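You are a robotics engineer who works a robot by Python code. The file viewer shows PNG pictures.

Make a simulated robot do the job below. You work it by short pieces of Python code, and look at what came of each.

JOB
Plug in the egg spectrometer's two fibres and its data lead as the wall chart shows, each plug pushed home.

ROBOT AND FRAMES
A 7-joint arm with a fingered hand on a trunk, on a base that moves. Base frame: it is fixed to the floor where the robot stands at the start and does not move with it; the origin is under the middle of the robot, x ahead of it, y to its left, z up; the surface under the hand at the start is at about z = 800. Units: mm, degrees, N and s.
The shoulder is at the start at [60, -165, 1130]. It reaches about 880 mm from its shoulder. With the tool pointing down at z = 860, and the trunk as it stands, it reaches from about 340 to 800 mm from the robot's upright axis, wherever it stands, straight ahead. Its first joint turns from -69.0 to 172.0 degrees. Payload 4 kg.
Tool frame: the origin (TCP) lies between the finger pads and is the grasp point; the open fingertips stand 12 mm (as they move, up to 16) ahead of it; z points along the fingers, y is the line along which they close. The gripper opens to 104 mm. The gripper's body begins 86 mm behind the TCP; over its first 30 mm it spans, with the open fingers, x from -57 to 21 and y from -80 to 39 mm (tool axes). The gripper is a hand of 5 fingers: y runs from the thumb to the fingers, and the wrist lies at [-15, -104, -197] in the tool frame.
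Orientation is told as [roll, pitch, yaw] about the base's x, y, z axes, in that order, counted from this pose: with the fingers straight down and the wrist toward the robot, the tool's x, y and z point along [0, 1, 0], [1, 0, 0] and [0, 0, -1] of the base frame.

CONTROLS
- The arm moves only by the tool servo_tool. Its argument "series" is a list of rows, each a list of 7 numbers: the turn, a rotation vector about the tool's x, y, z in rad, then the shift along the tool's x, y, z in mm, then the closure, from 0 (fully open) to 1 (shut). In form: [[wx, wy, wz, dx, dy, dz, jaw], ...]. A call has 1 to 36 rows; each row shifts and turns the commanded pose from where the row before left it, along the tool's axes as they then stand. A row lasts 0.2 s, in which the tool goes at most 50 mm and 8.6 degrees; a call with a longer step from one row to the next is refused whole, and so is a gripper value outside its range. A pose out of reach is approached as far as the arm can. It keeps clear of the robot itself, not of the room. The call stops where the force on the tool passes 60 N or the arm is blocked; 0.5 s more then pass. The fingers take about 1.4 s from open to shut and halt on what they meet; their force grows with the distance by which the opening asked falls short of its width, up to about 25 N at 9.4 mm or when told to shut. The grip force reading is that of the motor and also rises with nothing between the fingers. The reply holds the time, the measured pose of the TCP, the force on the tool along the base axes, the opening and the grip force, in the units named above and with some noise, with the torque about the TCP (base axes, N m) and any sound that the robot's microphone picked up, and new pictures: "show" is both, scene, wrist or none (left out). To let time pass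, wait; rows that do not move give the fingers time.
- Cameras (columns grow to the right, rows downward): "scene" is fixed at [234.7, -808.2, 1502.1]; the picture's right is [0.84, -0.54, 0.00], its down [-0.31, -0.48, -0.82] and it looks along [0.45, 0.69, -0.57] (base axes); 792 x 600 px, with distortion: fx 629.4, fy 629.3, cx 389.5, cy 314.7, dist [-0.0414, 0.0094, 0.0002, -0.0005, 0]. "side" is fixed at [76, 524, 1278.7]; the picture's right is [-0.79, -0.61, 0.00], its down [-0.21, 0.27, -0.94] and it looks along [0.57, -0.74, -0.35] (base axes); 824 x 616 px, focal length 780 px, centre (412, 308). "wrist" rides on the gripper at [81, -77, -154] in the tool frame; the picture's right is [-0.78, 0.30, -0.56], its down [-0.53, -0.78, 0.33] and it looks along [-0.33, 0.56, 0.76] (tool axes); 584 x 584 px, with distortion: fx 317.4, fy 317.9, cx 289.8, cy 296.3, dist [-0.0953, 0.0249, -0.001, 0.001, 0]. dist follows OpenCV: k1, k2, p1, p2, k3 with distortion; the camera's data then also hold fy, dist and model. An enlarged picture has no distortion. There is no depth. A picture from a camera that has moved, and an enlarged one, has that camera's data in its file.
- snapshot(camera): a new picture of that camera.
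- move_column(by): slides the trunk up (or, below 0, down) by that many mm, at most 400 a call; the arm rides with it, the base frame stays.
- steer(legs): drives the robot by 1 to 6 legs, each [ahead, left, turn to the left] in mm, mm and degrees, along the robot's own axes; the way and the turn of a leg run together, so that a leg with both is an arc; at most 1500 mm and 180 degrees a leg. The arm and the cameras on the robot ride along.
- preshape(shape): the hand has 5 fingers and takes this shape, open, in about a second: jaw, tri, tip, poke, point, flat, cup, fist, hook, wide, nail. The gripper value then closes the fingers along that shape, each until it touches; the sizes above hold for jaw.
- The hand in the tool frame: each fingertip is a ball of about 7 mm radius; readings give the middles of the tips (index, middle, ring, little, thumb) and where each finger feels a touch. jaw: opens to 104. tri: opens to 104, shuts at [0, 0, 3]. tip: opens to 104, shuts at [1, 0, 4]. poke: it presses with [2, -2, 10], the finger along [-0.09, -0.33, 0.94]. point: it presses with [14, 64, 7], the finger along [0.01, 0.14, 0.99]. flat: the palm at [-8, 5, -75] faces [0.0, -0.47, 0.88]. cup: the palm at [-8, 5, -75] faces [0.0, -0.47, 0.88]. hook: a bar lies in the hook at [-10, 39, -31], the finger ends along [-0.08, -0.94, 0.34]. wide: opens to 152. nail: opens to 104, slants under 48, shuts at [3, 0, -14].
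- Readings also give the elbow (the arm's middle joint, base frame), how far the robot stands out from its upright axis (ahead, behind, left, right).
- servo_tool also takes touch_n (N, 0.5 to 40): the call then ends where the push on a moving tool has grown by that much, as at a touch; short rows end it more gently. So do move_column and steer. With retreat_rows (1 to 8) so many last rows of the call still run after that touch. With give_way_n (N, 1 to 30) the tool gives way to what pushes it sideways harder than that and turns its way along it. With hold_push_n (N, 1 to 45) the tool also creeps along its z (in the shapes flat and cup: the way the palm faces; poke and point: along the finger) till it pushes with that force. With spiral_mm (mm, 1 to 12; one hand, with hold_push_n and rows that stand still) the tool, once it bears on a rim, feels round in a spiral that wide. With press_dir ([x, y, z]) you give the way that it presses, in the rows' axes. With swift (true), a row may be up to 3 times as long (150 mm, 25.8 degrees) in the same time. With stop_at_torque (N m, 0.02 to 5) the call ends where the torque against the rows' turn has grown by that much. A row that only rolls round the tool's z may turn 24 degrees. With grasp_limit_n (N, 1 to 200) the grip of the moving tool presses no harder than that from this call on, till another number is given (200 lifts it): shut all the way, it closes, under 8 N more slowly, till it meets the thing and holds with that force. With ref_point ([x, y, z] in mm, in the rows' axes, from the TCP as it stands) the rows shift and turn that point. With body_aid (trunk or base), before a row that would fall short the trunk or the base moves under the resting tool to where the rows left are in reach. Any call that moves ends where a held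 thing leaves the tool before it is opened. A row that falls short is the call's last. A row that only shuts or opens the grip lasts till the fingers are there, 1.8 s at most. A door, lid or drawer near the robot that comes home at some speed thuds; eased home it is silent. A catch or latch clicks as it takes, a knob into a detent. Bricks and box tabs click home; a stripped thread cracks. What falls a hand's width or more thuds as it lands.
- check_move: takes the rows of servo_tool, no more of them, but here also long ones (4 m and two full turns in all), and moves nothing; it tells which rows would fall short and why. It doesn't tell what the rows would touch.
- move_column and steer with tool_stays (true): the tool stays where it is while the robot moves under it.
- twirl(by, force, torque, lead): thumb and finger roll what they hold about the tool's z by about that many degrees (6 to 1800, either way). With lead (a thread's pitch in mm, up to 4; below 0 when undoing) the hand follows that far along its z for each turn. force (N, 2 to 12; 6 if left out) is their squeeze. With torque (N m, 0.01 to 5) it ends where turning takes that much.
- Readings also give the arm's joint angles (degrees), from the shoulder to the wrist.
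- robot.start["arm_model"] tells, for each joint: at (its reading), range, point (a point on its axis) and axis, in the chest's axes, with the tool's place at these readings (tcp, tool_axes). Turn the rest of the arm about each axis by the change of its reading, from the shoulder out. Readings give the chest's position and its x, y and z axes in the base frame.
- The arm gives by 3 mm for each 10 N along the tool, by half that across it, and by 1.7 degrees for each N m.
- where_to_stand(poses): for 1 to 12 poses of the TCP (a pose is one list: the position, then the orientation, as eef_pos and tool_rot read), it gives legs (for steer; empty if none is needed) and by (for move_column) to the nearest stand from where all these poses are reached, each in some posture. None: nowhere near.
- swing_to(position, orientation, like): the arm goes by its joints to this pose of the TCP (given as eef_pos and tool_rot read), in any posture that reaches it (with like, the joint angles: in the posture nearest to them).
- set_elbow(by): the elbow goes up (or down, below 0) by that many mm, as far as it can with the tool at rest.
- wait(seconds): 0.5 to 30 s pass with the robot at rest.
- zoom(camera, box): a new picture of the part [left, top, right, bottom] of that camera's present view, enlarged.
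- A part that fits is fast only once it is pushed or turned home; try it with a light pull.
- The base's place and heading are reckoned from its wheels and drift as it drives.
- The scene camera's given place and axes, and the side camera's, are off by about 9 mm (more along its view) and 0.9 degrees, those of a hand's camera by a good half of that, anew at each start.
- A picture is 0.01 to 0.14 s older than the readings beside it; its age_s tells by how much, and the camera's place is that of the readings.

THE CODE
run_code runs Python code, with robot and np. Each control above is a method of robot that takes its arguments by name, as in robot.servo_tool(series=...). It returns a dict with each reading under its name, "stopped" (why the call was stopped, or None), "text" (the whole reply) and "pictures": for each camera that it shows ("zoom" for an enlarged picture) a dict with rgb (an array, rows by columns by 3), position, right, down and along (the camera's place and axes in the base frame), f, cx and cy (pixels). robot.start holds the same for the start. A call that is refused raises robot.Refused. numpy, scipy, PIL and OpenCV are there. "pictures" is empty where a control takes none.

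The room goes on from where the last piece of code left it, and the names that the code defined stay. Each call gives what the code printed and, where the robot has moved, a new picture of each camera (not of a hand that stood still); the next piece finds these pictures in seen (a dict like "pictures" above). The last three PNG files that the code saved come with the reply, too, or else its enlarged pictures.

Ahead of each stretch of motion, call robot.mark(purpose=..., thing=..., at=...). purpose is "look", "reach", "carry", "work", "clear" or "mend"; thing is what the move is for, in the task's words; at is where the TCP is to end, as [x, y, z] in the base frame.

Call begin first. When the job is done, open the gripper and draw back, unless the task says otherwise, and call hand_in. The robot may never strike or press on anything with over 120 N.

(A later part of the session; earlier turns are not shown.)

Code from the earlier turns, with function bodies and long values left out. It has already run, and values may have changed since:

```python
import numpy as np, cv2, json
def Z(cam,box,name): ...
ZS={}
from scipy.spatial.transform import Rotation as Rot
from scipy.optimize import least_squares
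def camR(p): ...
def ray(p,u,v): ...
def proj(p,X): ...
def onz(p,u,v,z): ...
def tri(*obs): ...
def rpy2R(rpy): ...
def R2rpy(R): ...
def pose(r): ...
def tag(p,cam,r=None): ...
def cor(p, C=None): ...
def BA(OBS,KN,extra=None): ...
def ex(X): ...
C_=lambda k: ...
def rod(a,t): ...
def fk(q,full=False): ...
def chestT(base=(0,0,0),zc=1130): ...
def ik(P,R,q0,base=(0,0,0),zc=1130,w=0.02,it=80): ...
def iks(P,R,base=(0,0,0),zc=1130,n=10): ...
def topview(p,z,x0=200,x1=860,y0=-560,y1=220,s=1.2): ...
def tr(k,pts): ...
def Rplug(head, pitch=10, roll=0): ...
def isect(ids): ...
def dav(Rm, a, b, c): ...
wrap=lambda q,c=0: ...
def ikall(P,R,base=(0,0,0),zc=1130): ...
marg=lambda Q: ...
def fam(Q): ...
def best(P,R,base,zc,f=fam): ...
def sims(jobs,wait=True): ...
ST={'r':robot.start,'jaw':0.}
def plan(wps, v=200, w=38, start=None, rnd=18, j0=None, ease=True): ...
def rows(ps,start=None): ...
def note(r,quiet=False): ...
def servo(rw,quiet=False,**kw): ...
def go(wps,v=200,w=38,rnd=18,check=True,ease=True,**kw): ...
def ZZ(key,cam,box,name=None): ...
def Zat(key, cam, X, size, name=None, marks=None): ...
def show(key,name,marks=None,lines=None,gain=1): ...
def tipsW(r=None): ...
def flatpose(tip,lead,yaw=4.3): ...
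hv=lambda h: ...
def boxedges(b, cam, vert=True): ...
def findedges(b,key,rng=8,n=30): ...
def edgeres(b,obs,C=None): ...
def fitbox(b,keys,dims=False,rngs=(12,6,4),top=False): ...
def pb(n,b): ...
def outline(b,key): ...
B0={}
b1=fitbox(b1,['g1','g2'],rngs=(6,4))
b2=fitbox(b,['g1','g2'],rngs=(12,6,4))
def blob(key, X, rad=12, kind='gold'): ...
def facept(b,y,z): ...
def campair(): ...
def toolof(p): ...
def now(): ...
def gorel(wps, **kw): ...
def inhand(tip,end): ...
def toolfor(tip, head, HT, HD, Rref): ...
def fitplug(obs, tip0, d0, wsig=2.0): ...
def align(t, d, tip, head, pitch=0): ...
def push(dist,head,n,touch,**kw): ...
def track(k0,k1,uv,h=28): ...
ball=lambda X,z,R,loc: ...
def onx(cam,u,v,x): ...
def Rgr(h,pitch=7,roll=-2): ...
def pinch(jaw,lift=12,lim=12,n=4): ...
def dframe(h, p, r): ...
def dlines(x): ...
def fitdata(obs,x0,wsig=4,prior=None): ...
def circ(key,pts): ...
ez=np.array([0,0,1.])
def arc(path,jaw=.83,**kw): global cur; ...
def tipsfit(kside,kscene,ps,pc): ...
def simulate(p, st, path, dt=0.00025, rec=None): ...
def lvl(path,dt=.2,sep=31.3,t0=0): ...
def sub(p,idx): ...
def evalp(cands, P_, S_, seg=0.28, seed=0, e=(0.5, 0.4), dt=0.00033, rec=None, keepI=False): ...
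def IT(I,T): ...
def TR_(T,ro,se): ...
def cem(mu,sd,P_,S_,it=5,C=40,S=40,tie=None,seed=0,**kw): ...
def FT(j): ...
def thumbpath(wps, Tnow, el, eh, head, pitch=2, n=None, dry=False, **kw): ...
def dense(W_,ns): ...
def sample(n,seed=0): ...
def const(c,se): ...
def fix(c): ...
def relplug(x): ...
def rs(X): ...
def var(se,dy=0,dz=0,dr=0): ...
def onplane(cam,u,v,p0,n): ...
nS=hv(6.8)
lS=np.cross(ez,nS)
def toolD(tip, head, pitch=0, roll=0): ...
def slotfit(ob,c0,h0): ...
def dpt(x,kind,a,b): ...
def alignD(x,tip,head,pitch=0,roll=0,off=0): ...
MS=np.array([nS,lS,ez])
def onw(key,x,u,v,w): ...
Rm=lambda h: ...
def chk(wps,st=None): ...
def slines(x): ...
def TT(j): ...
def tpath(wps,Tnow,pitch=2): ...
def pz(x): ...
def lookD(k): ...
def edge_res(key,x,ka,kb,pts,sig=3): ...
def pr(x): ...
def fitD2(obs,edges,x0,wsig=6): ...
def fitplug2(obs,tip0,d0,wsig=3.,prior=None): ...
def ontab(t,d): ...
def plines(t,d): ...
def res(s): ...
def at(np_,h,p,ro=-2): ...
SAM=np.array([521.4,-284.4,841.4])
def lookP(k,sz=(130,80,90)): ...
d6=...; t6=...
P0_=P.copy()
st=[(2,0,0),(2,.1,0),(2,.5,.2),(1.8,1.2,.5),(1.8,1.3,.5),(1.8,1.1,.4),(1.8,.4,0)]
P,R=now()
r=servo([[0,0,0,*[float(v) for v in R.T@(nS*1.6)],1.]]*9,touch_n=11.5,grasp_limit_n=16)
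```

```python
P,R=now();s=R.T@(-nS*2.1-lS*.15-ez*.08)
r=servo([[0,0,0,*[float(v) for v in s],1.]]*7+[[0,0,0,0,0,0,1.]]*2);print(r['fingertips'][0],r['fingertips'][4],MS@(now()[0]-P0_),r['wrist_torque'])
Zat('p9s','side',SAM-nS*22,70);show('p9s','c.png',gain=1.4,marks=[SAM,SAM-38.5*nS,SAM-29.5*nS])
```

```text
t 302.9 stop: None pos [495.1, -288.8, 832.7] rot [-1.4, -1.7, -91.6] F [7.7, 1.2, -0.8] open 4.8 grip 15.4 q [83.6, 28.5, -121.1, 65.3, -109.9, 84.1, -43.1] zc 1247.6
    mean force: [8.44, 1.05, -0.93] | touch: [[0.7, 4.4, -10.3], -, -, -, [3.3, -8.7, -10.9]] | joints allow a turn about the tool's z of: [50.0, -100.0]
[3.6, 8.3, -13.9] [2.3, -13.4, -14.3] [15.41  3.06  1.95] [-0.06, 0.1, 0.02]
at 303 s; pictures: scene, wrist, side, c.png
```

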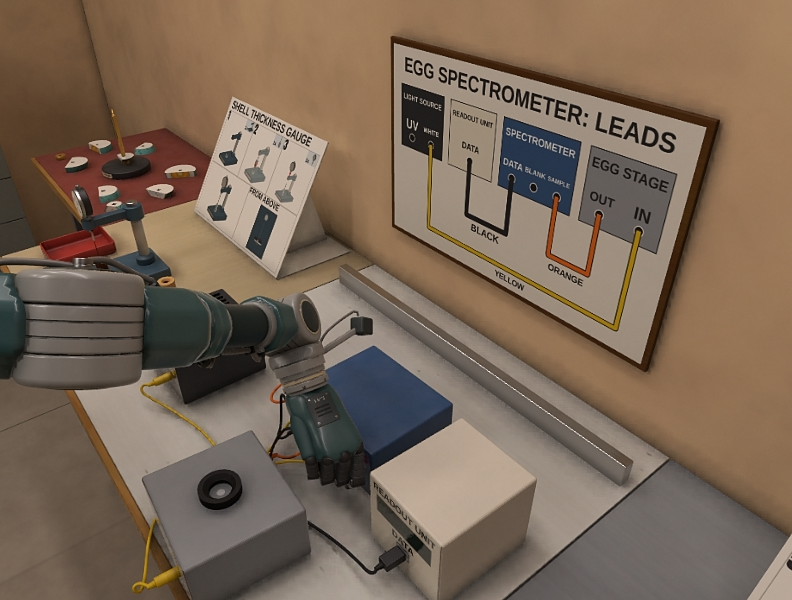

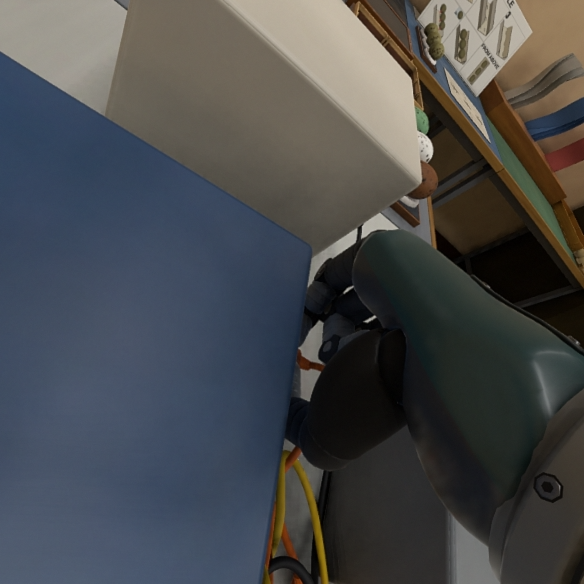

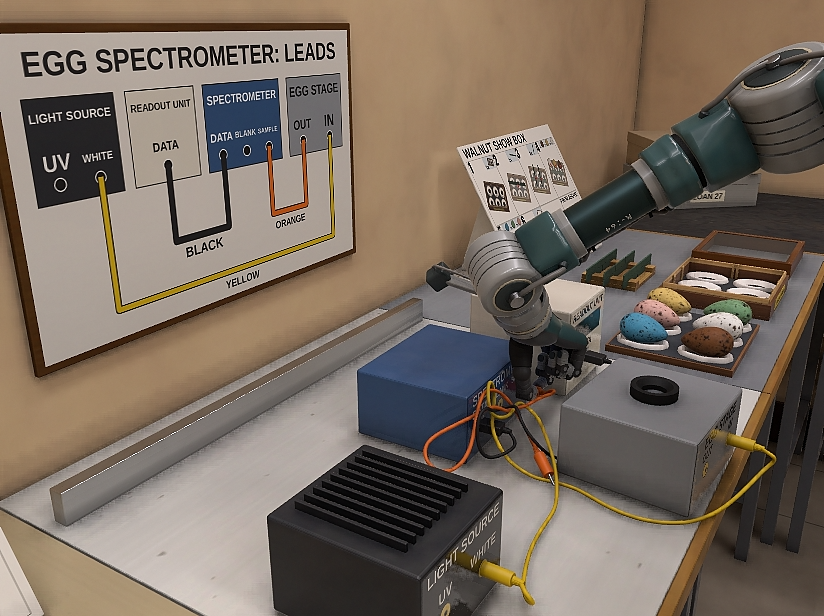

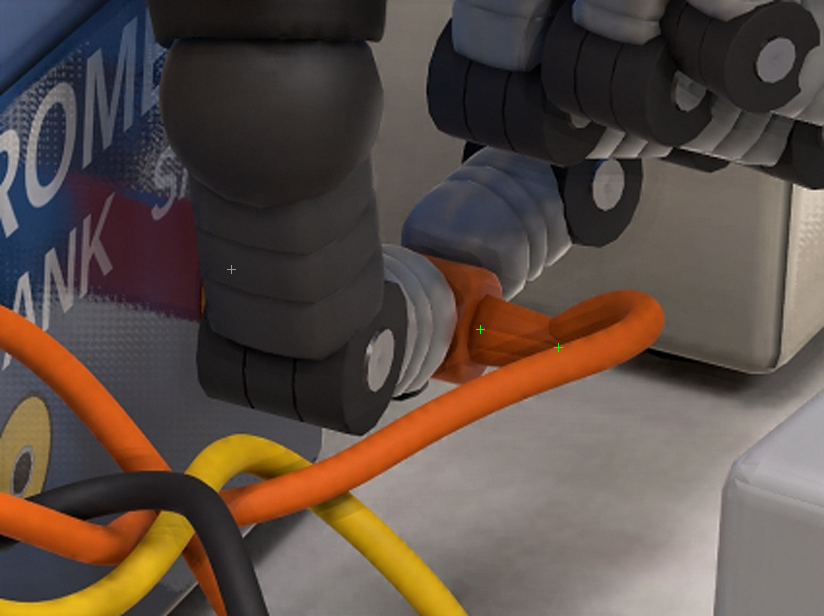

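```python
P,R=now();s=[float(v) for v in R.T@(nS*2)]
robot.mark(purpose='clear',thing='orange fibre plug',at=[480.,-270.,900.])
r=servo([[0,0,0,*s,1.],[0,0,0,*s,.86],[0,0,0,0,0,0,.8],[0,0,0,0,0,0,.76],[0,0,0,0,0,0,.76]],grasp_limit_n=5);print(r['fingertips'][0],r['fingertips'][4])
P,R=now()
r=gorel([(P+[-4,-1,24],R,.76),([484,-286,893],Rgr(0,0,-2),.76),([470,-245,912],Rgr(8,0,-2),.76)],v=70,w=30,rnd=8,check=True)
Zat('r1s','side',[460,-185,835],190);show('r1s','b.png',gain=1.5)
Zat('r1w','wrist',[455,-180,825],260);show('r1w','a.png',gain=1.5)
Zat('r1c','scene',[480,-230,835],170);show('r1c','c.png',gain=1.3)
```

```text
t 305.0 stop: None pos [496.0, -290.4, 831.2] rot [-1.6, -1.9, -91.8] F [0.2, -0.4, -0.6] open 24.5 grip 0.0 q [83.2, 28.0, -121.1, 64.1, -109.6, 84.1, -43.7] zc 1247.3
    mean force: [0.01, 0.08, -0.03] | joints allow a turn about the tool's z of: [40.0, -100.0]
[1.8, 20.5, -13.5] [2.1, -19.8, -14.8]
t 307.3 stop: None pos [469.4, -245.1, 910.1] rot [-0.1, -2.1, -82.0] F [0.7, 0.1, -0.3] open 25.1 grip 0.0 q [93.7, 33.3, -120.6, 86.5, -112.4, 90.6, -40.3] zc 1247.3
    joints allow a turn about the tool's z of: [240.0, -100.0]
at 307 s; pictures: scene, wrist, side, b.png, a.png, c.png
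```

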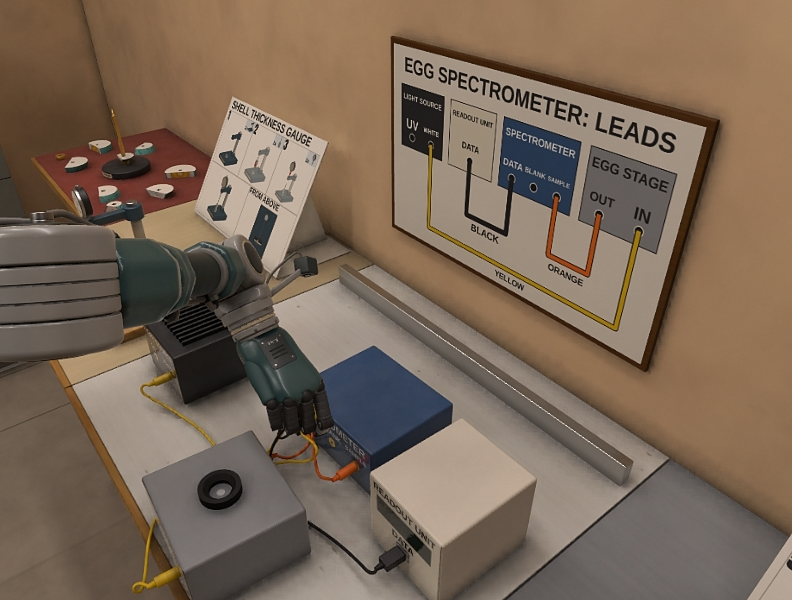

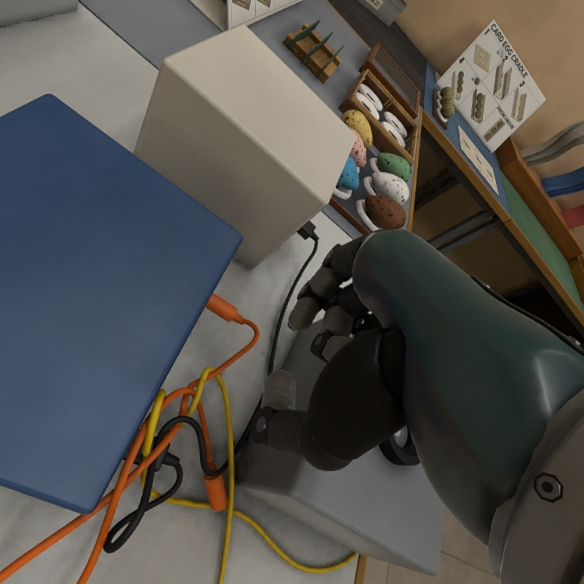

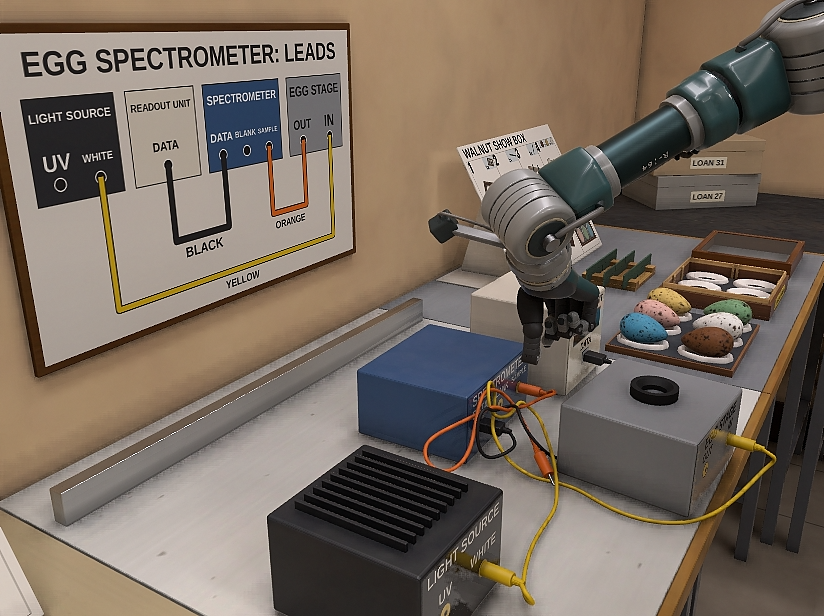

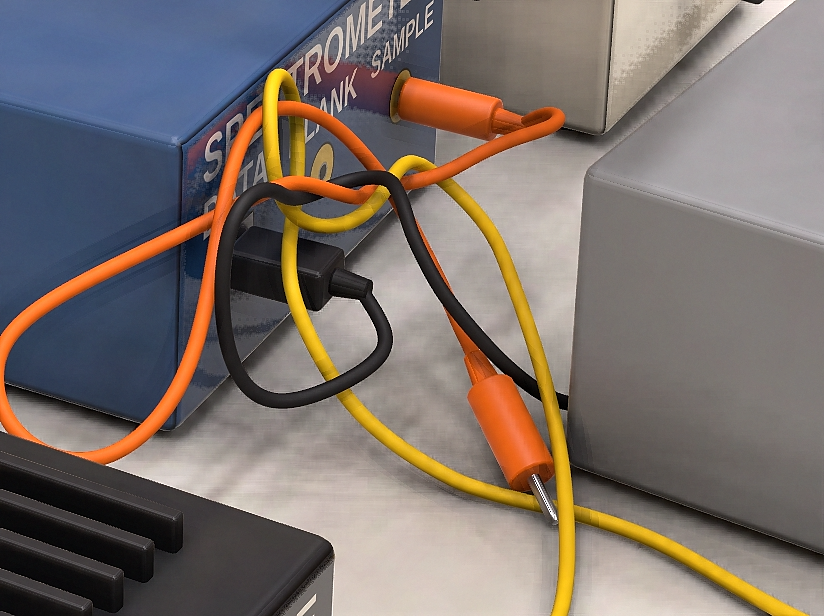

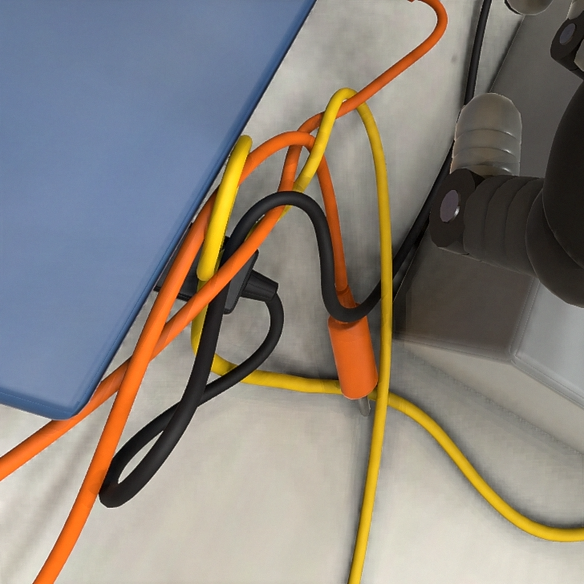

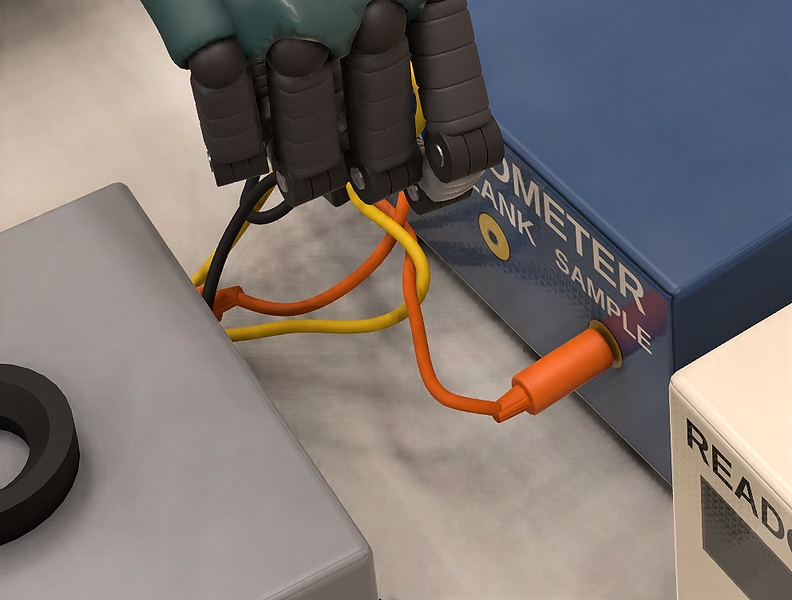

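```python
Zat('r2s','side',[430,-175,815],90);show('r2s','b.png',gain=1.5)
Zat('r2w','wrist',[430,-175,815],110);show('r2w','a.png',gain=1.5)
tA,dA,shA=fitplug2([('r1s',0,556,524),('r1s',14,533,474),('r1s',52.5,473,354),('r1w',0,366,415),('r1w',52.5,343,291),('r1w',None,358,385),('r1c',52.5,240,296)],[410,-155,803],[-.6,.65,-.4],4)
print('relief',tA-52.5*dA)
from scipy.interpolate import splprep,splev
def trace(kA,ptsA,kB,ptsB,shA_=0,shB_=0):
    # for each point of picture A, the depth at which its ray meets the polyline of picture B
    cA,cB=cor(ZS[kA]),cor(ZS[kB]);tck,_=splprep(np.array(ptsB,float).T,s=0,k=min(3,len(ptsB)-1));L=np.array(splev(np.linspace(0,1,400),tck)).T;out=[]
    for u,v in ptsA:
        Xs=np.array([onz(cA,u,v,z) for z in np.arange(796,895,.5)])-shA_;q=proj(cB,Xs+shB_);d=np.linalg.norm(q[:,None]-L[None],axis=2).min(1);i=d.argmin();out.append(np.r_[Xs[i],d[i]])
    return np.array(out)
np.set_printoptions(suppress=True,precision=1,linewidth=160)
Y2s=[(400,168),(420,162),(450,186),(490,232),(520,310),(545,385),(560,450),(567,520),(563,610)]
Y2w=[(345,95),(370,120),(383,180),(387,250),(386,330),(382,410),(372,490),(357,580)]
print('Y2',trace('r1s',Y2s,'r1w',Y2w,0,shA))
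Bs=[(350,180),(385,180),(405,215),(425,265),(455,315),(490,350),(530,385),(565,403)]
Bw=[(250,225),(285,199),(318,222),(327,280),(345,314),(375,295),(405,255),(440,180),(470,90)]
print('B',trace('r1s',Bs,'r1w',Bw,0,shA))
Y1s=[(290,280),(310,345),(350,405),(400,450),(450,480),(520,500),(600,518),(700,568),(770,610)]
Y1w=[(200,300),(200,350),(240,378),(300,384),(350,390),(410,410),(450,455),(500,510),(570,535)]
print('Y1',trace('r1s',Y1s,'r1w',Y1w,0,shA))
print({k:b2[k] for k in ('c','yaw','d','top')})
```

```text
tip [ 405.05 -165.25  800.85] head 146.3 pitch -26.2 +- [0.45 0.86 0.78] [0.76 1.11] wrist shift [ 1.25  2.55 -0.72] res [-0.3 -0.8  0.1  1.1  0.7  0.  -0.5  0.1 -0.5  0.1 -0.9  0.4 -0.5  0.3  0.6 -0.2]
relief [ 444.24 -191.37  824.05]
Y2 [[ 447.3 -151.3  894.5   19.2]
 [ 444.9 -157.2  894.5    2. ]
 [ 445.8 -175.4  880.     0.4]
 [ 468.  -242.7  831.     0.3]
 [ 436.6 -201.2  835.5    0.2]
 [ 423.7 -192.4  821.5    0.5]
 [ 410.9 -177.4  814.     0.1]
 [ 398.3 -157.8  808.     0.2]
 [ 384.6 -130.1  802.     0.4]]
B [[ 488.4 -198.6  859.     1.2]
 [ 477.5 -198.3  862.5    0.4]
 [ 470.5 -197.5  854.5    0.3]
 [ 457.6 -186.3  848.5    0.3]
 [ 447.  -184.4  838.     0.8]
 [ 438.  -188.   829.     0.6]
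 [ 429.9 -196.2  817.5    0.2]
 [ 424.1 -206.   809.5    0.8]]
Y1 [[ 482.2 -158.6  848.     1.1]
 [ 475.  -157.8  831.5    1.2]
 [ 461.8 -157.2  818.5    0.9]
 [ 447.7 -159.6  809.     0.8]
 [ 434.7 -163.4  803.     0.4]
 [ 417.1 -168.9  801.     0.4]
 [ 396.5 -173.   801.5    0.2]
 [ 366.2 -167.7  801.5    0.4]
 [ 344.6 -161.4  801.5    0.4]]
{'c': array([ 341.2, -268.8]), 'yaw': np.float64(0.12834610049609826), 'd': [150, 160], 'top': np.float64(890.0944405452209)}
at 307 s; pictures: b.png, a.png
```

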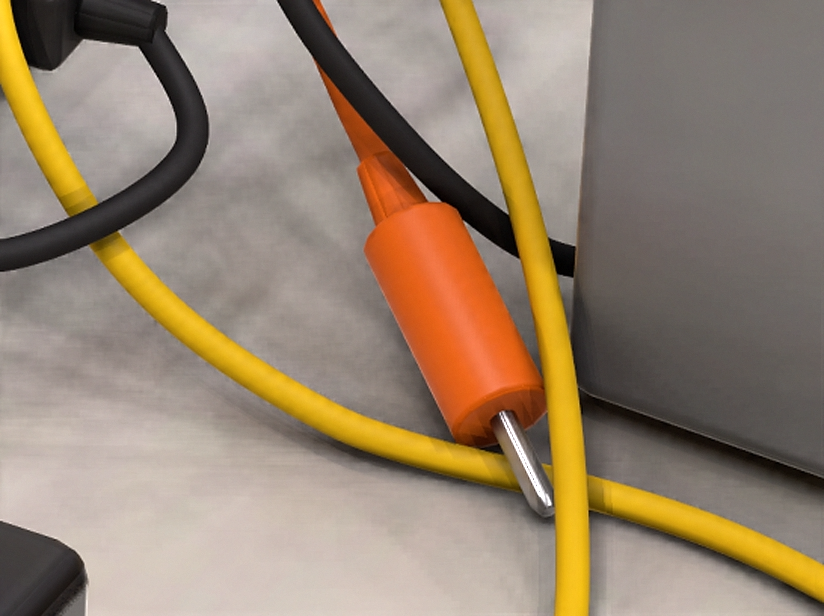

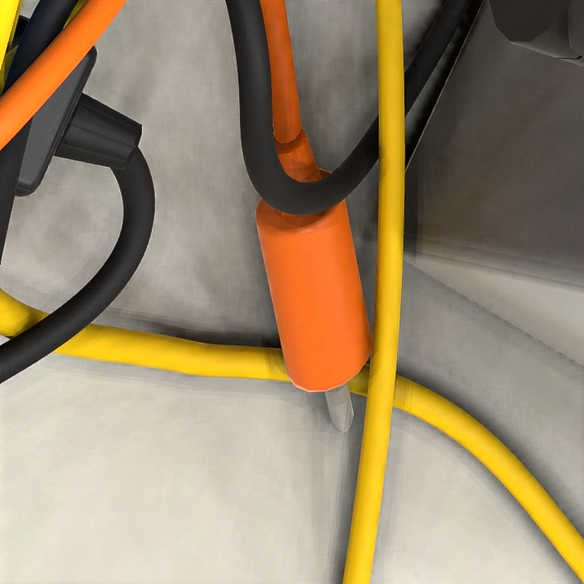

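```python
np.set_printoptions(precision=2)
def Rax(h,p,ro):
    R_=Rplug(h,p);return Rot.from_rotvec(R_[:,0]*np.radians(ro)).as_matrix()@R_
def caps(b):
    return {'th_d':((0,-b,3),(0,-b-15,-15),8.5),'th_ip':((-9,-b-15,-15),(9,-b-15,-15),7.5),'th_p':((0,-b-15,-15),(2,-b-14,-48),10),'th_m':((2,-b-14,-48),(3,-28,-92),15),'heel':((-10,-38,-112),(-15,-62,-140),28),
    'ix_d':((0,b,3.6),(3,b+13,-12),8.3),'ix_m':((3,b+13,-12),(7,b+25,-33),9.5),'ix_p':((7,b+25,-33),(12,28,-80),11),'mid':((-10,32,-33),(-9,8,-30),10),'ring':((-28,24,-38),(-26,3,-39),10),'lit':((-44,10,-45),(-46,25,-75),10)}
def boxd(X,c,yaw,half,z0,z1):
    q=X-np.r_[c,0];a=abs(q@hv(yaw))-half[0];b_=abs(q@hv(yaw+90))-half[1];z=np.maximum(X[:,2]-z1,z0-X[:,2]);D=np.c_[a,b_,z];return np.linalg.norm(np.maximum(D,0),axis=1)+np.minimum(D.max(1),0)
DATAs=np.array([507.7,-172.3,841.4])
obst={'stage':(b2['c'],b2['yaw'],np.array(b2['d'])/2,790,890),'spec':(b1['c'],b1['yaw'],np.array(b1['d'])/2,790,890),'B2':((DATAs-nS*19.5)[:2],6.8,(19.5,9),836,847),'light':(B0['light']['c'],B0['light']['yaw'],np.array(B0['light']['d'])/2,790,906)}
def clear(P,R,b,cp=None):
    o={}
    for n_,(A,B,r_) in (cp or caps(b)).items():
        X=P+(np.array(A)+np.linspace(0,1,9)[:,None]*(np.array(B)-A))@R.T
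        for k,v in obst.items():
            d=boxd(X,*v).min()-r_
            if d<o.get(k,(99,))[0]: o[k]=(round(d,1),n_)
        d=X[:,2].min()-r_-799
        if d<o.get('table',(99,))[0]: o['table']=(round(d,1),n_)
    return o
FA=Rax(146.3,-26.2,0);lA=-FA[:,1];uA=-FA[:,2]
for s_,off in ((19,9),(18,9.5),(17,10)):
    T_=tA-s_*dA+lA*off+uA*np.sqrt(15.3**2-off**2);print('thumb',s_,off,T_)
    for h,p,ro in ((146,-26,25),(138,-33,25),(135,-40,22),(128,-35,20)):
        R_=Rax(h,p,ro);P_=T_-R_@[0,-16.5,3];I_=P_+R_@[0,16.5,3.6];print('  ',h,p,ro,{k:(float(v[0]),v[1]) for k,v in clear(P_,R_,16.5).items()},'index',I_,'in plug',FA.T@(I_-tA))
T_=tA-18*dA+lA*9.5+uA*12;R_=Rax(138,-33,25);P_=T_-R_@[0,-16.5,3]
print(chk([([450,-170,925],Rgr(50,-5,0)),([430,-130,915],Rgr(95,-15,8)),(P_-R_[:,2]*50,Rax(125,-30,22)),(P_-R_[:,2]*25,R_),(P_,R_)]))
print(chk([([450,-170,925],Rgr(-50,0,0)),([440,-130,925],Rgr(-110,0,0)),([430,-130,915],Rgr(-170,-10,5)),(P_-R_[:,2]*50,Rax(150,-28,20)),(P_-R_[:,2]*25,R_),(P_,R_)]))
```

```text
thumb 19 9 [ 409.7  -179.16  820.35]
   146 -26 25 {'stage': (-1.9, 'th_ip'), 'spec': (31.8, 'lit'), 'B2': (17.4, 'lit'), 'table': (0.0, 'ix_d'), 'light': (95.1, 'ix_p')} index [ 431.55 -158.13  807.32] in plug [-19.09  20.62   2.18]
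   138 -33 25 {'stage': (0.8, 'th_ip'), 'spec': (31.5, 'lit'), 'B2': (14.8, 'ring'), 'table': (0.9, 'ix_d'), 'light': (94.8, 'ix_p')} index [ 435.41 -162.4   808.2 ] in plug [-24.48  19.21   3.86]
   135 -40 22 {'stage': (1.0, 'th_d'), 'spec': (39.4, 'lit'), 'B2': (18.2, 'ring'), 'table': (3.2, 'ix_d'), 'light': (92.8, 'ix_p')} index [ 437.05 -163.55  810.45] in plug [-27.28  19.16   2.72]
   128 -35 20 {'stage': (1.0, 'th_d'), 'spec': (32.0, 'lit'), 'B2': (10.6, 'ring'), 'table': (3.3, 'ix_d')} index [ 438.16 -165.55  810.64] in plug [-29.18  18.11   3.45]
thumb 18 9.5 [ 408.81 -179.17  819.57]
   146 -26 25 {'stage': (-1.9, 'th_ip'), 'spec': (32.7, 'lit'), 'B2': (17.2, 'lit'), 'table': (-0.8, 'ix_d'), 'light': (95.0, 'ix_p')} index [ 430.66 -158.14  806.54] in plug [-18.09  20.12   2.56]
   138 -33 25 {'stage': (0.8, 'th_ip'), 'spec': (32.4, 'lit'), 'B2': (15.1, 'ring'), 'table': (0.1, 'ix_d'), 'light': (94.7, 'ix_p')} index [ 434.52 -162.41  807.41] in plug [-23.48  18.71   4.24]
   135 -40 22 {'stage': (1.0, 'th_d'), 'spec': (40.2, 'lit'), 'B2': (18.5, 'ring'), 'table': (2.4, 'ix_d'), 'light': (92.8, 'ix_p')} index [ 436.16 -163.56  809.67] in plug [-26.28  18.66   3.1 ]
   128 -35 20 {'stage': (1.0, 'th_d'), 'spec': (32.8, 'lit'), 'B2': (10.8, 'ring'), 'table': (2.6, 'ix_d')} index [ 437.27 -165.56  809.86] in plug [-28.18  17.61   3.83]
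thumb 17 10 [ 407.94 -179.19  818.75]
   146 -26 25 {'stage': (-1.9, 'th_ip'), 'spec': (33.6, 'lit'), 'B2': (17.0, 'lit'), 'table': (-1.6, 'ix_d'), 'light': (95.0, 'ix_p')} index [ 429.79 -158.16  805.73] in plug [-17.09  19.62   2.97]
   138 -33 25 {'stage': (0.8, 'th_ip'), 'spec': (33.3, 'lit'), 'B2': (15.4, 'ring'), 'table': (-0.7, 'ix_d'), 'light': (94.7, 'ix_p')} index [ 433.65 -162.43  806.6 ] in plug [-22.48  18.21   4.66]
   135 -40 22 {'stage': (1.0, 'th_d'), 'spec': (41.0, 'lit'), 'B2': (18.8, 'ring'), 'table': (1.6, 'ix_d'), 'light': (92.7, 'ix_p')} index [ 435.29 -163.58  808.86] in plug [-25.28  18.16   3.52]
   128 -35 20 {'stage': (1.0, 'th_d'), 'spec': (33.6, 'lit'), 'B2': (11.0, 'ring'), 'table': (1.7, 'ix_d')} index [ 436.4  -165.58  809.05] in plug [-27.18  17.11   4.25]
every row is in reach
fingertips at the last pose, as now bent (base frame): [[434.0, -148.0, 817.0], [420.0, -144.0, 857.0], [427.0, -150.0, 873.0], [432.0, -153.0, 884.0], [402.0, -168.0, 832.0]]
would fall short: row 5, 6 (row 5: joint 5, 7 at its end (1 is at the shoulder); short by 10.0 mm and 7.0 degrees; another posture of the arm reaches the last pose; with body_aid the robot looks for a place from which the rows are in reach)
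fingertips at the last pose, as now bent (base frame): [[434.0, -148.0, 817.0], [420.0, -144.0, 857.0], [427.0, -150.0, 873.0], [432.0, -153.0, 884.0], [402.0, -168.0, 833.0]]
at 307 s; pictures: scene, wrist, side
```

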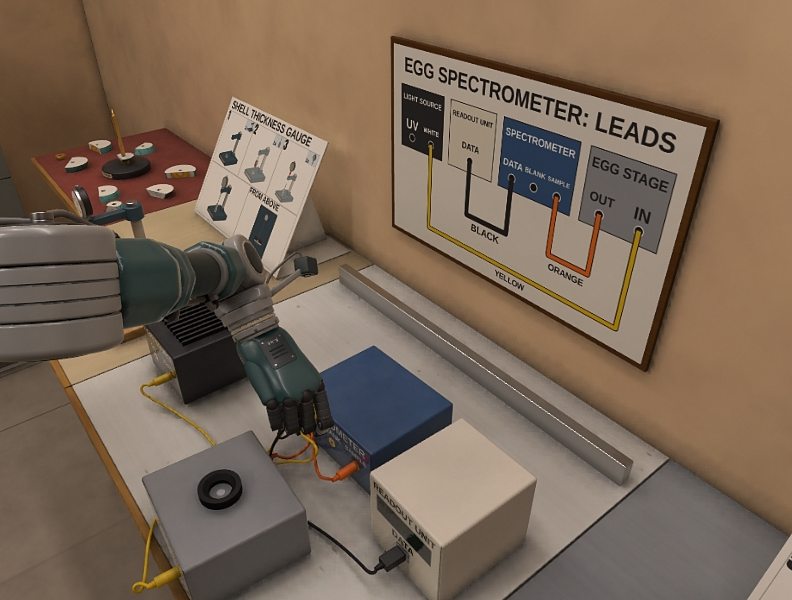

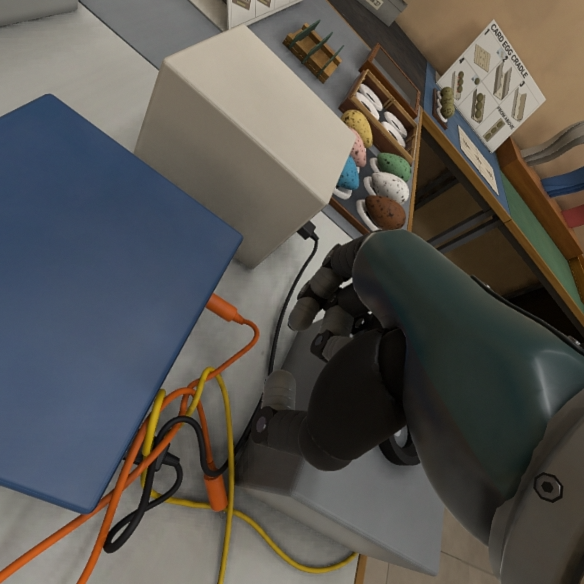

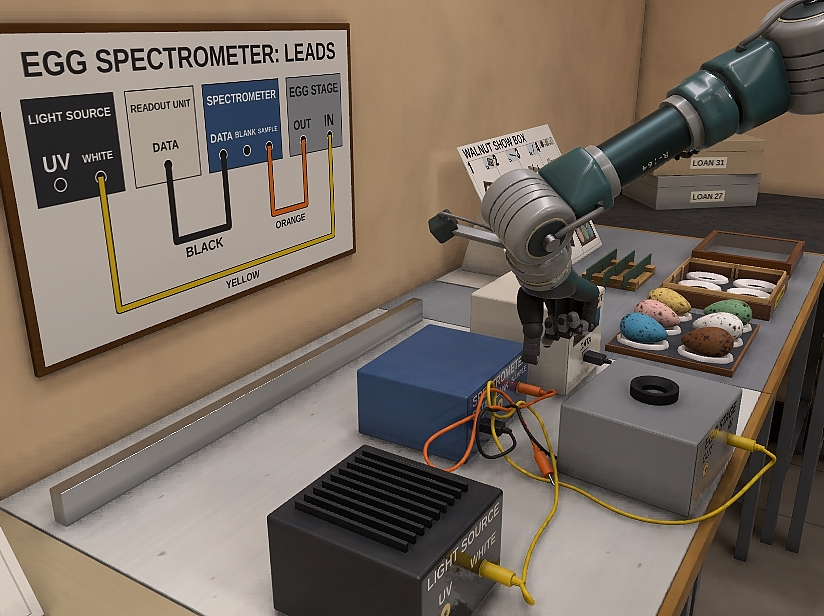

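```python
Rq=Rax(145,-26,26)@Rot.from_rotvec([0,np.radians(1),0]).as_matrix()
sg=1 if (Rq[:,0][2]<Rax(145,-26,26)[:,0][2]) else -1
Rq=Rax(145,-26,26)@Rot.from_rotvec([0,np.radians(15*sg),0]).as_matrix()
T_=tA-20*dA+lA*8.2+uA*np.sqrt(15.3**2-8.2**2);Pq=T_-Rq@[0,-16,3]
print(T_,Pq,Rq[:,2],clear(Pq,Rq,16),FA.T@(Pq+Rq@[0,16,3.6]-tA))
J=.835
wps=[([452,-170,922],Rgr(50,-5,2),.7),([428,-128,905],Rgr(100,-18,10),.8),(Pq-Rq[:,2]*55,Rq@Rot.from_rotvec([0,0,np.radians(10)]).as_matrix(),J),(Pq-Rq[:,2]*22,Rq,J)]
ps=plan(wps,80,40,start=now(),rnd=10);print(len(ps),[min((v[0],k,v[1]) for k,v in clear(p,R_,7+52*(1-j)+1).items()) for p,R_,j in ps][::2])
print(robot.check_move(series=rows(ps,start=now()))['text'])
```

```text
[ 410.69 -178.86  821.28] [ 420.68 -166.74  816.97] [ 0.26 -0.7  -0.67] {'stage': (np.float64(1.3), 'th_d'), 'spec': (np.float64(47.9), 'lit'), 'B2': (np.float64(29.7), 'ring'), 'table': (np.float64(1.0), 'ix_d'), 'light': (np.float64(86.5), 'ix_p')} [-20.68  20.15   1.91]
21 [(np.float64(41.8), 'spec', 'ix_d'), (np.float64(34.2), 'stage', 'th_d'), (np.float64(33.7), 'stage', 'th_d'), (np.float64(39.1), 'stage', 'th_d'), (np.float64(35.9), 'spec', 'ix_m'), (np.float64(35.7), 'spec', 'ix_m'), (np.float64(44.8), 'spec', 'ix_m'), (np.float64(44.6), 'stage', 'th_d'), (np.float64(41.9), 'stage', 'th_ip'), (np.float64(32.2), 'table', 'ix_d'), (np.float64(15.4), 'table', 'ix_d')]
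every row is in reach
fingertips at the last pose, as now bent (base frame): [[423.0, -128.0, 830.0], [406.0, -122.0, 869.0], [413.0, -125.0, 885.0], [418.0, -126.0, 897.0], [395.0, -153.0, 847.0]]
at 307 s; pictures: scene, wrist, side
```

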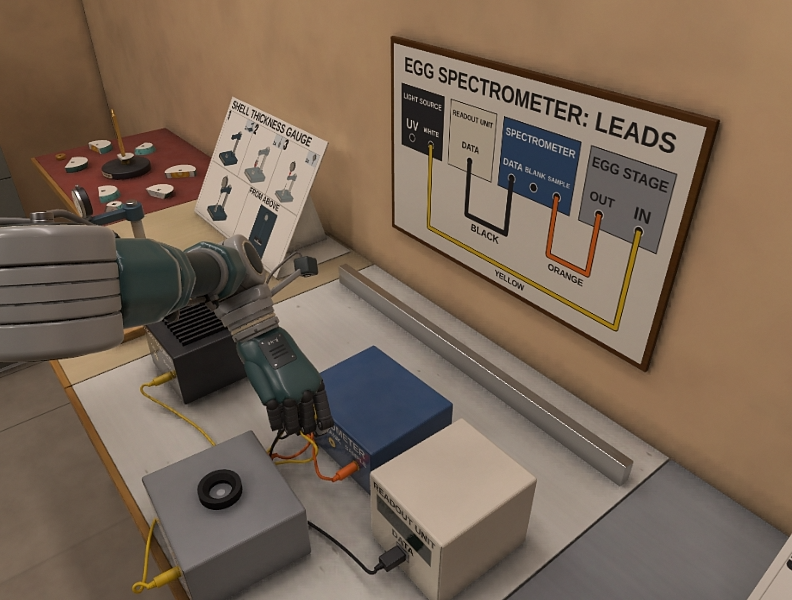

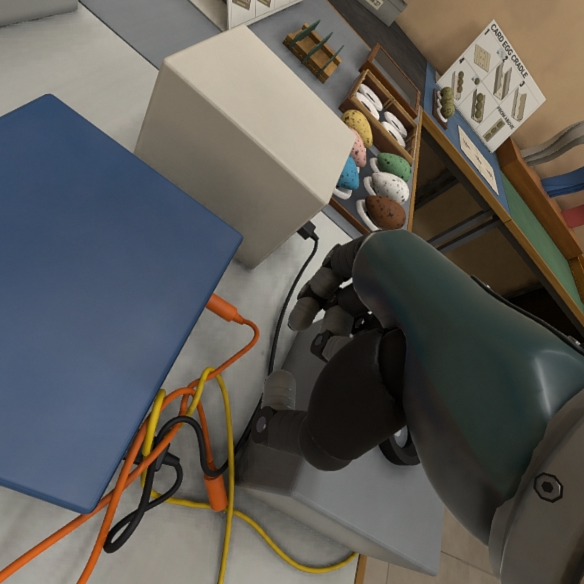

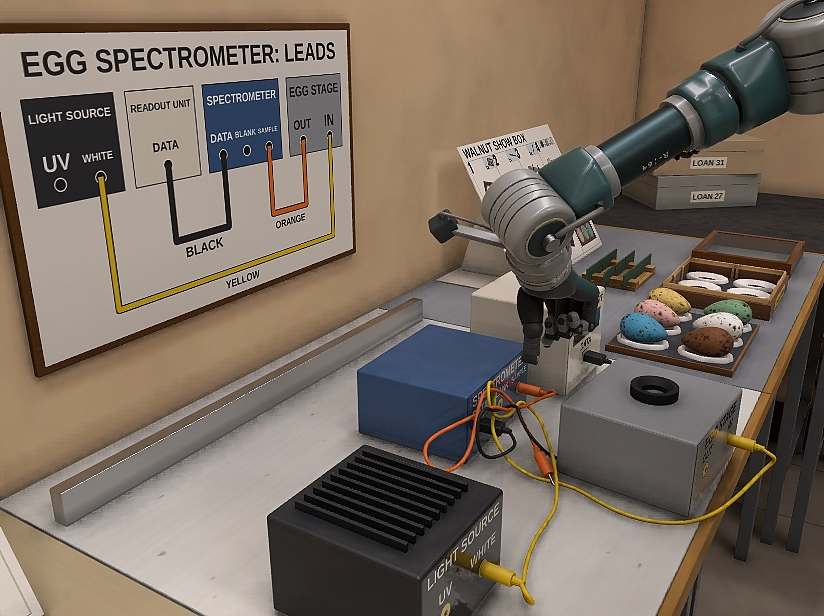

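```python
robot.mark(purpose='reach',thing='last orange fibre plug (to draw it clear of the stage)',at=[float(c) for c in Pq])
note(robot.preshape(shape='tip'));ST['jaw']=0.
r=gorel(wps,v=80,w=40,rnd=10,check=True,extra=[[0,0,0,0,0,0,J]]);print(r['fingertips'],now()[0],Pq-Rq[:,2]*22)
X=tA-20*dA
Zat('s1w','wrist',X,130);show('s1w','a.png',gain=1.5,lines=plines(tA,dA)+outline(b2,'s1w'))
Zat('s1s','side',X+[0,5,8],100);show('s1s','c.png',gain=1.4)
Zat('s1c','scene',X+[0,25,25],110);show('s1c','b.png',gain=1.3)
```

```text
t 308.2 stop: None pos [468.8, -245.1, 909.4] rot [-0.1, -2.1, -82.0] F [-0.7, -0.2, -0.3] open 92.5 grip 0.1 q [93.6, 33.3, -120.7, 86.6, -112.4, 90.5, -40.2] zc 1247.3
t 313.9 stop: None pos [417.9, -154.0, 833.4] rot [-43.7, 23.2, 42.9] F [-0.4, -0.8, -0.4] open 19.9 grip 0.1 q [93.9, 24.2, -139.7, 105.7, -147.8, 61.7, -131.9] zc 1246.9
    joints allow a turn about the tool's z of: [330.0, -30.0]
[[0.2, 14.9, 3.4], [-8.1, -4.0, -46.9], [-25.3, -6.8, -55.5], [-36.4, -7.6, -61.3], [-0.3, -15.7, 3.2]] [ 418.7  -152.65  834.53] [ 414.97 -151.38  831.65]
at 314 s; pictures: scene, wrist, side, a.png, c.png, b.png
```

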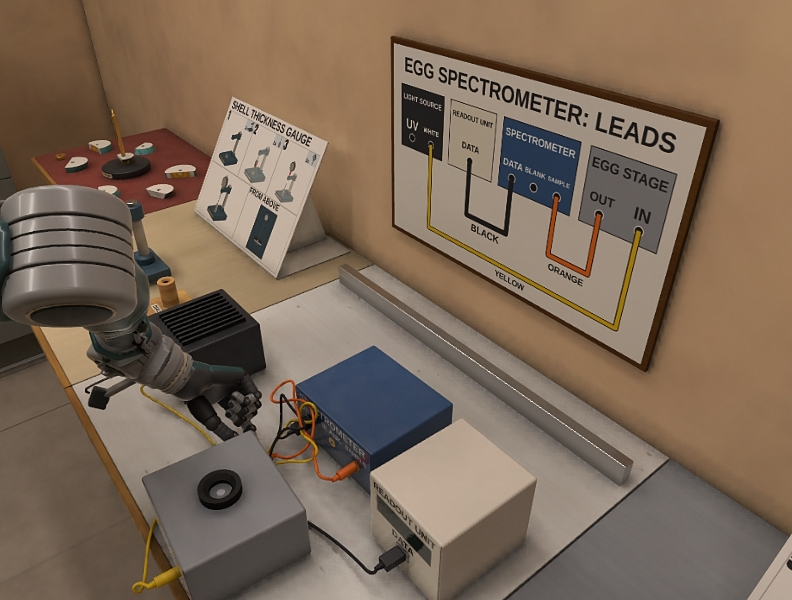

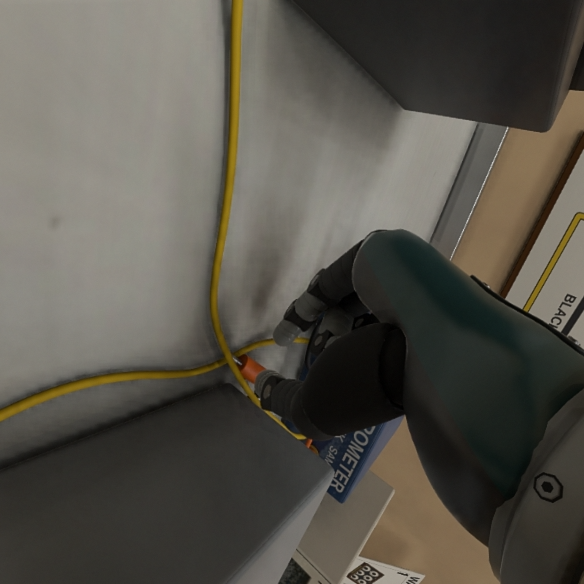

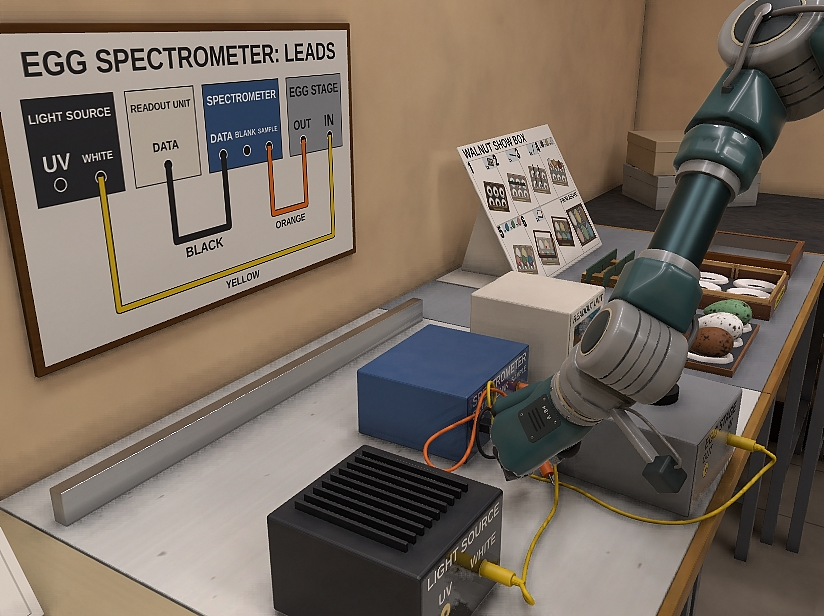

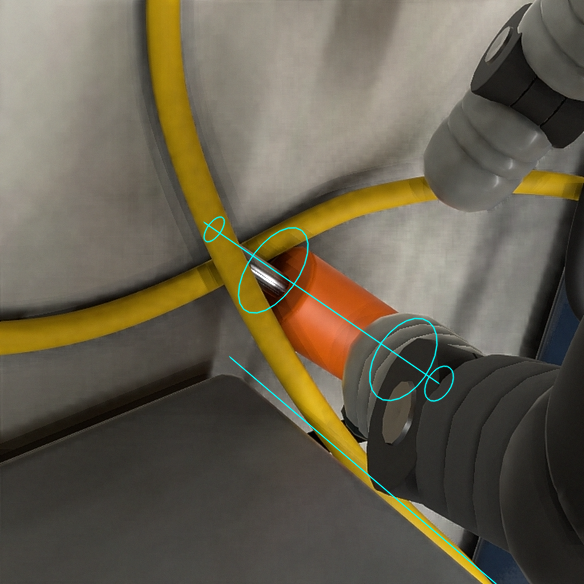

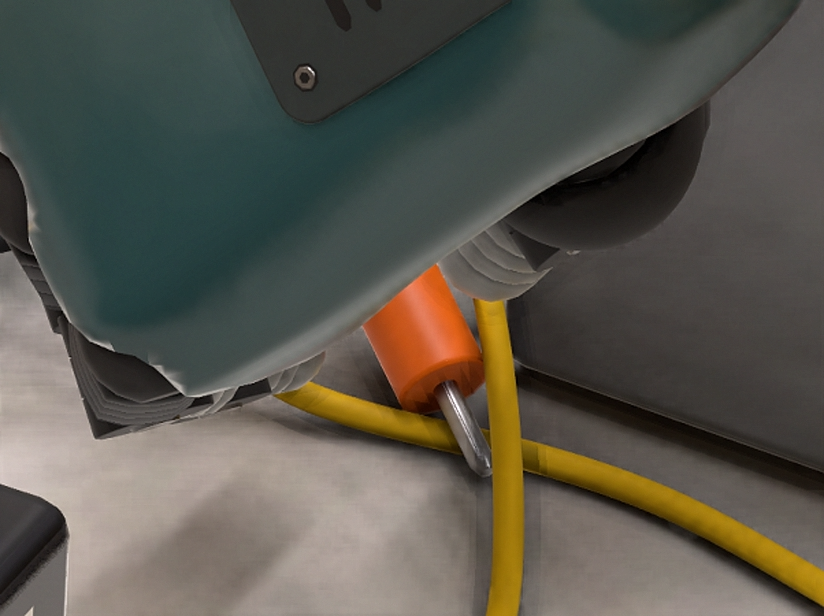

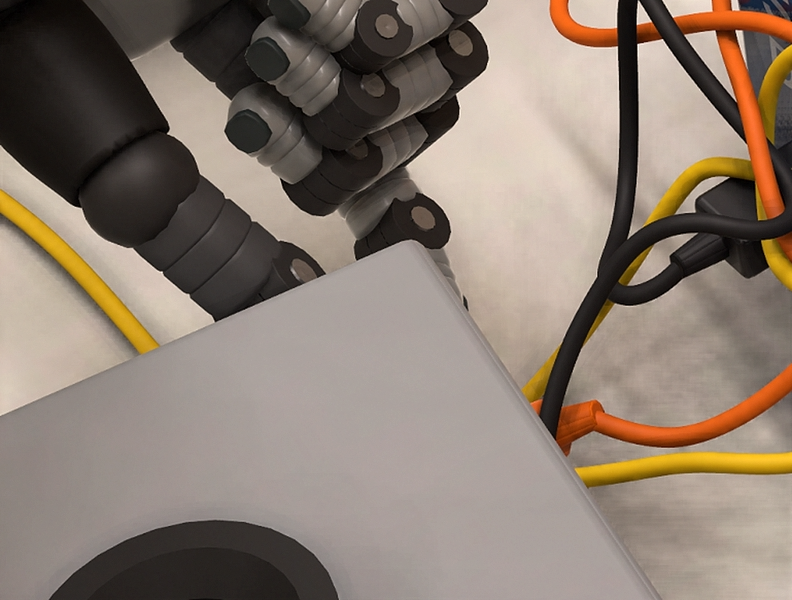

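```python
tA,dA,shA=fitplug2([('r1s',0,556,524),('r2s',0,547,517),('r2s',14,503,413),('r2s',52.5,374,157),('r2s',None,415,225),('r1w',0,366,415),('r2w',0,345,432),('r2w',52.5,289,136),('r2w',None,328,360),('s1c',52.5,599,416),('s1s',0,487,476),('s1s',14,443,386)],tA,dA,4)
P,R=now();cw=cor(ZS['s1w']);cs_=cor(ZS['s1s']);cc=cor(ZS['s1c'])
Cn=np.r_[b2['c']+ (hv(b2['yaw'])*74.3+hv(b2['yaw']+90)*79.3)[:2],799.]
def lres(c,A,B,p):
    a,b=proj(c,np.array([A,B]));n=np.array([b[1]-a[1],a[0]-b[0]]);return (np.array(p)-a)@n/np.linalg.norm(n)
def res(x):
    s=x[:3];o=list((proj(cw,tA-14*dA+s)[0]-[286,290])/4)+[lres(cw,tA+s,tA-40*dA+s,p)/4 for p in ((255,267),(362,343))]+list((proj(cw,Cn+s)[0]-[224,374])/8)
    o+=list((proj(cs_,P+R@[0,-15.7,3.2]-s)[0]-[493,250])/6)
    th=np.array([0,x[3],x[4]]);ix=np.array([x[7],x[5],x[6]]);ex=np.array([9.5,0,0])
    o+=list((proj(cw,P+R@(th+ex))[0]-[398,412])/3)+list((proj(cc,P+R@(th-ex)-s)[0]-[303,273])/3)+list((proj(cw,P+R@(ix+ex))[0]-[498,44])/3)+list((proj(cc,P+R@(ix-ex)-s)[0]-[423,217])/3)
    return np.r_[o,s/8,(x[7]-2)/1.5,(np.hypot(x[3]+15.7,x[4]-3.2)-21)/2,(np.hypot(x[5]-15,x[6]-3.4)-19)/2]
s=least_squares(res,[0,0,0,-30,-13,28,-11,2]);print(s.x,s.fun.round(1),np.sqrt(np.diag(np.linalg.inv(s.jac.T@s.jac))));shq=s.x[:3]
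show('s1s','c.png',gain=1.4,marks=[P+R@[0,-15.7,3.2]-shq,P+R@[0,15,3.4]-shq],lines=plines(tA,dA)+outline(b2,'s1s'))
show('s1w','a.png',gain=1.5,lines=[l+shq for l in plines(tA,dA)+outline(b2,'s1w')],marks=[Cn+shq,P+R@[0,-15.7,3.2],P+R@[0,15,3.4]])
```

```text
tip [ 405.31 -165.77  800.16] head 146.5 pitch -27.2 +- [0.24 0.49 0.4 ] [0.36 0.56] wrist shift [4.96 3.47 8.32] res [-0.4 -0.3  0.5 -1.8 -0.5  1.6  2.9  0.7  2.1 -0.4  0.3 -1.4 -1.   0.3  1.1 -1.   0.3 -0.8 -0.5 -1.1  0.6 -0.3  1.2  0.9  2.1]
[  2.03  -2.62   2.63 -29.21 -17.01  22.68 -11.58   1.87] [ 0.4  0.1  0.3 -0.4  0.1 -2.3 -2.5 -0.   0.5 -0.8 -1.2  2.2 -1.1  0.1  0.3 -1.8  0.3 -0.3  0.3 -0.1  1.7 -1.1] [0.53 0.5  0.53 0.37 0.63 0.63 0.8  0.44]
at 314 s; pictures: c.png, a.png
```

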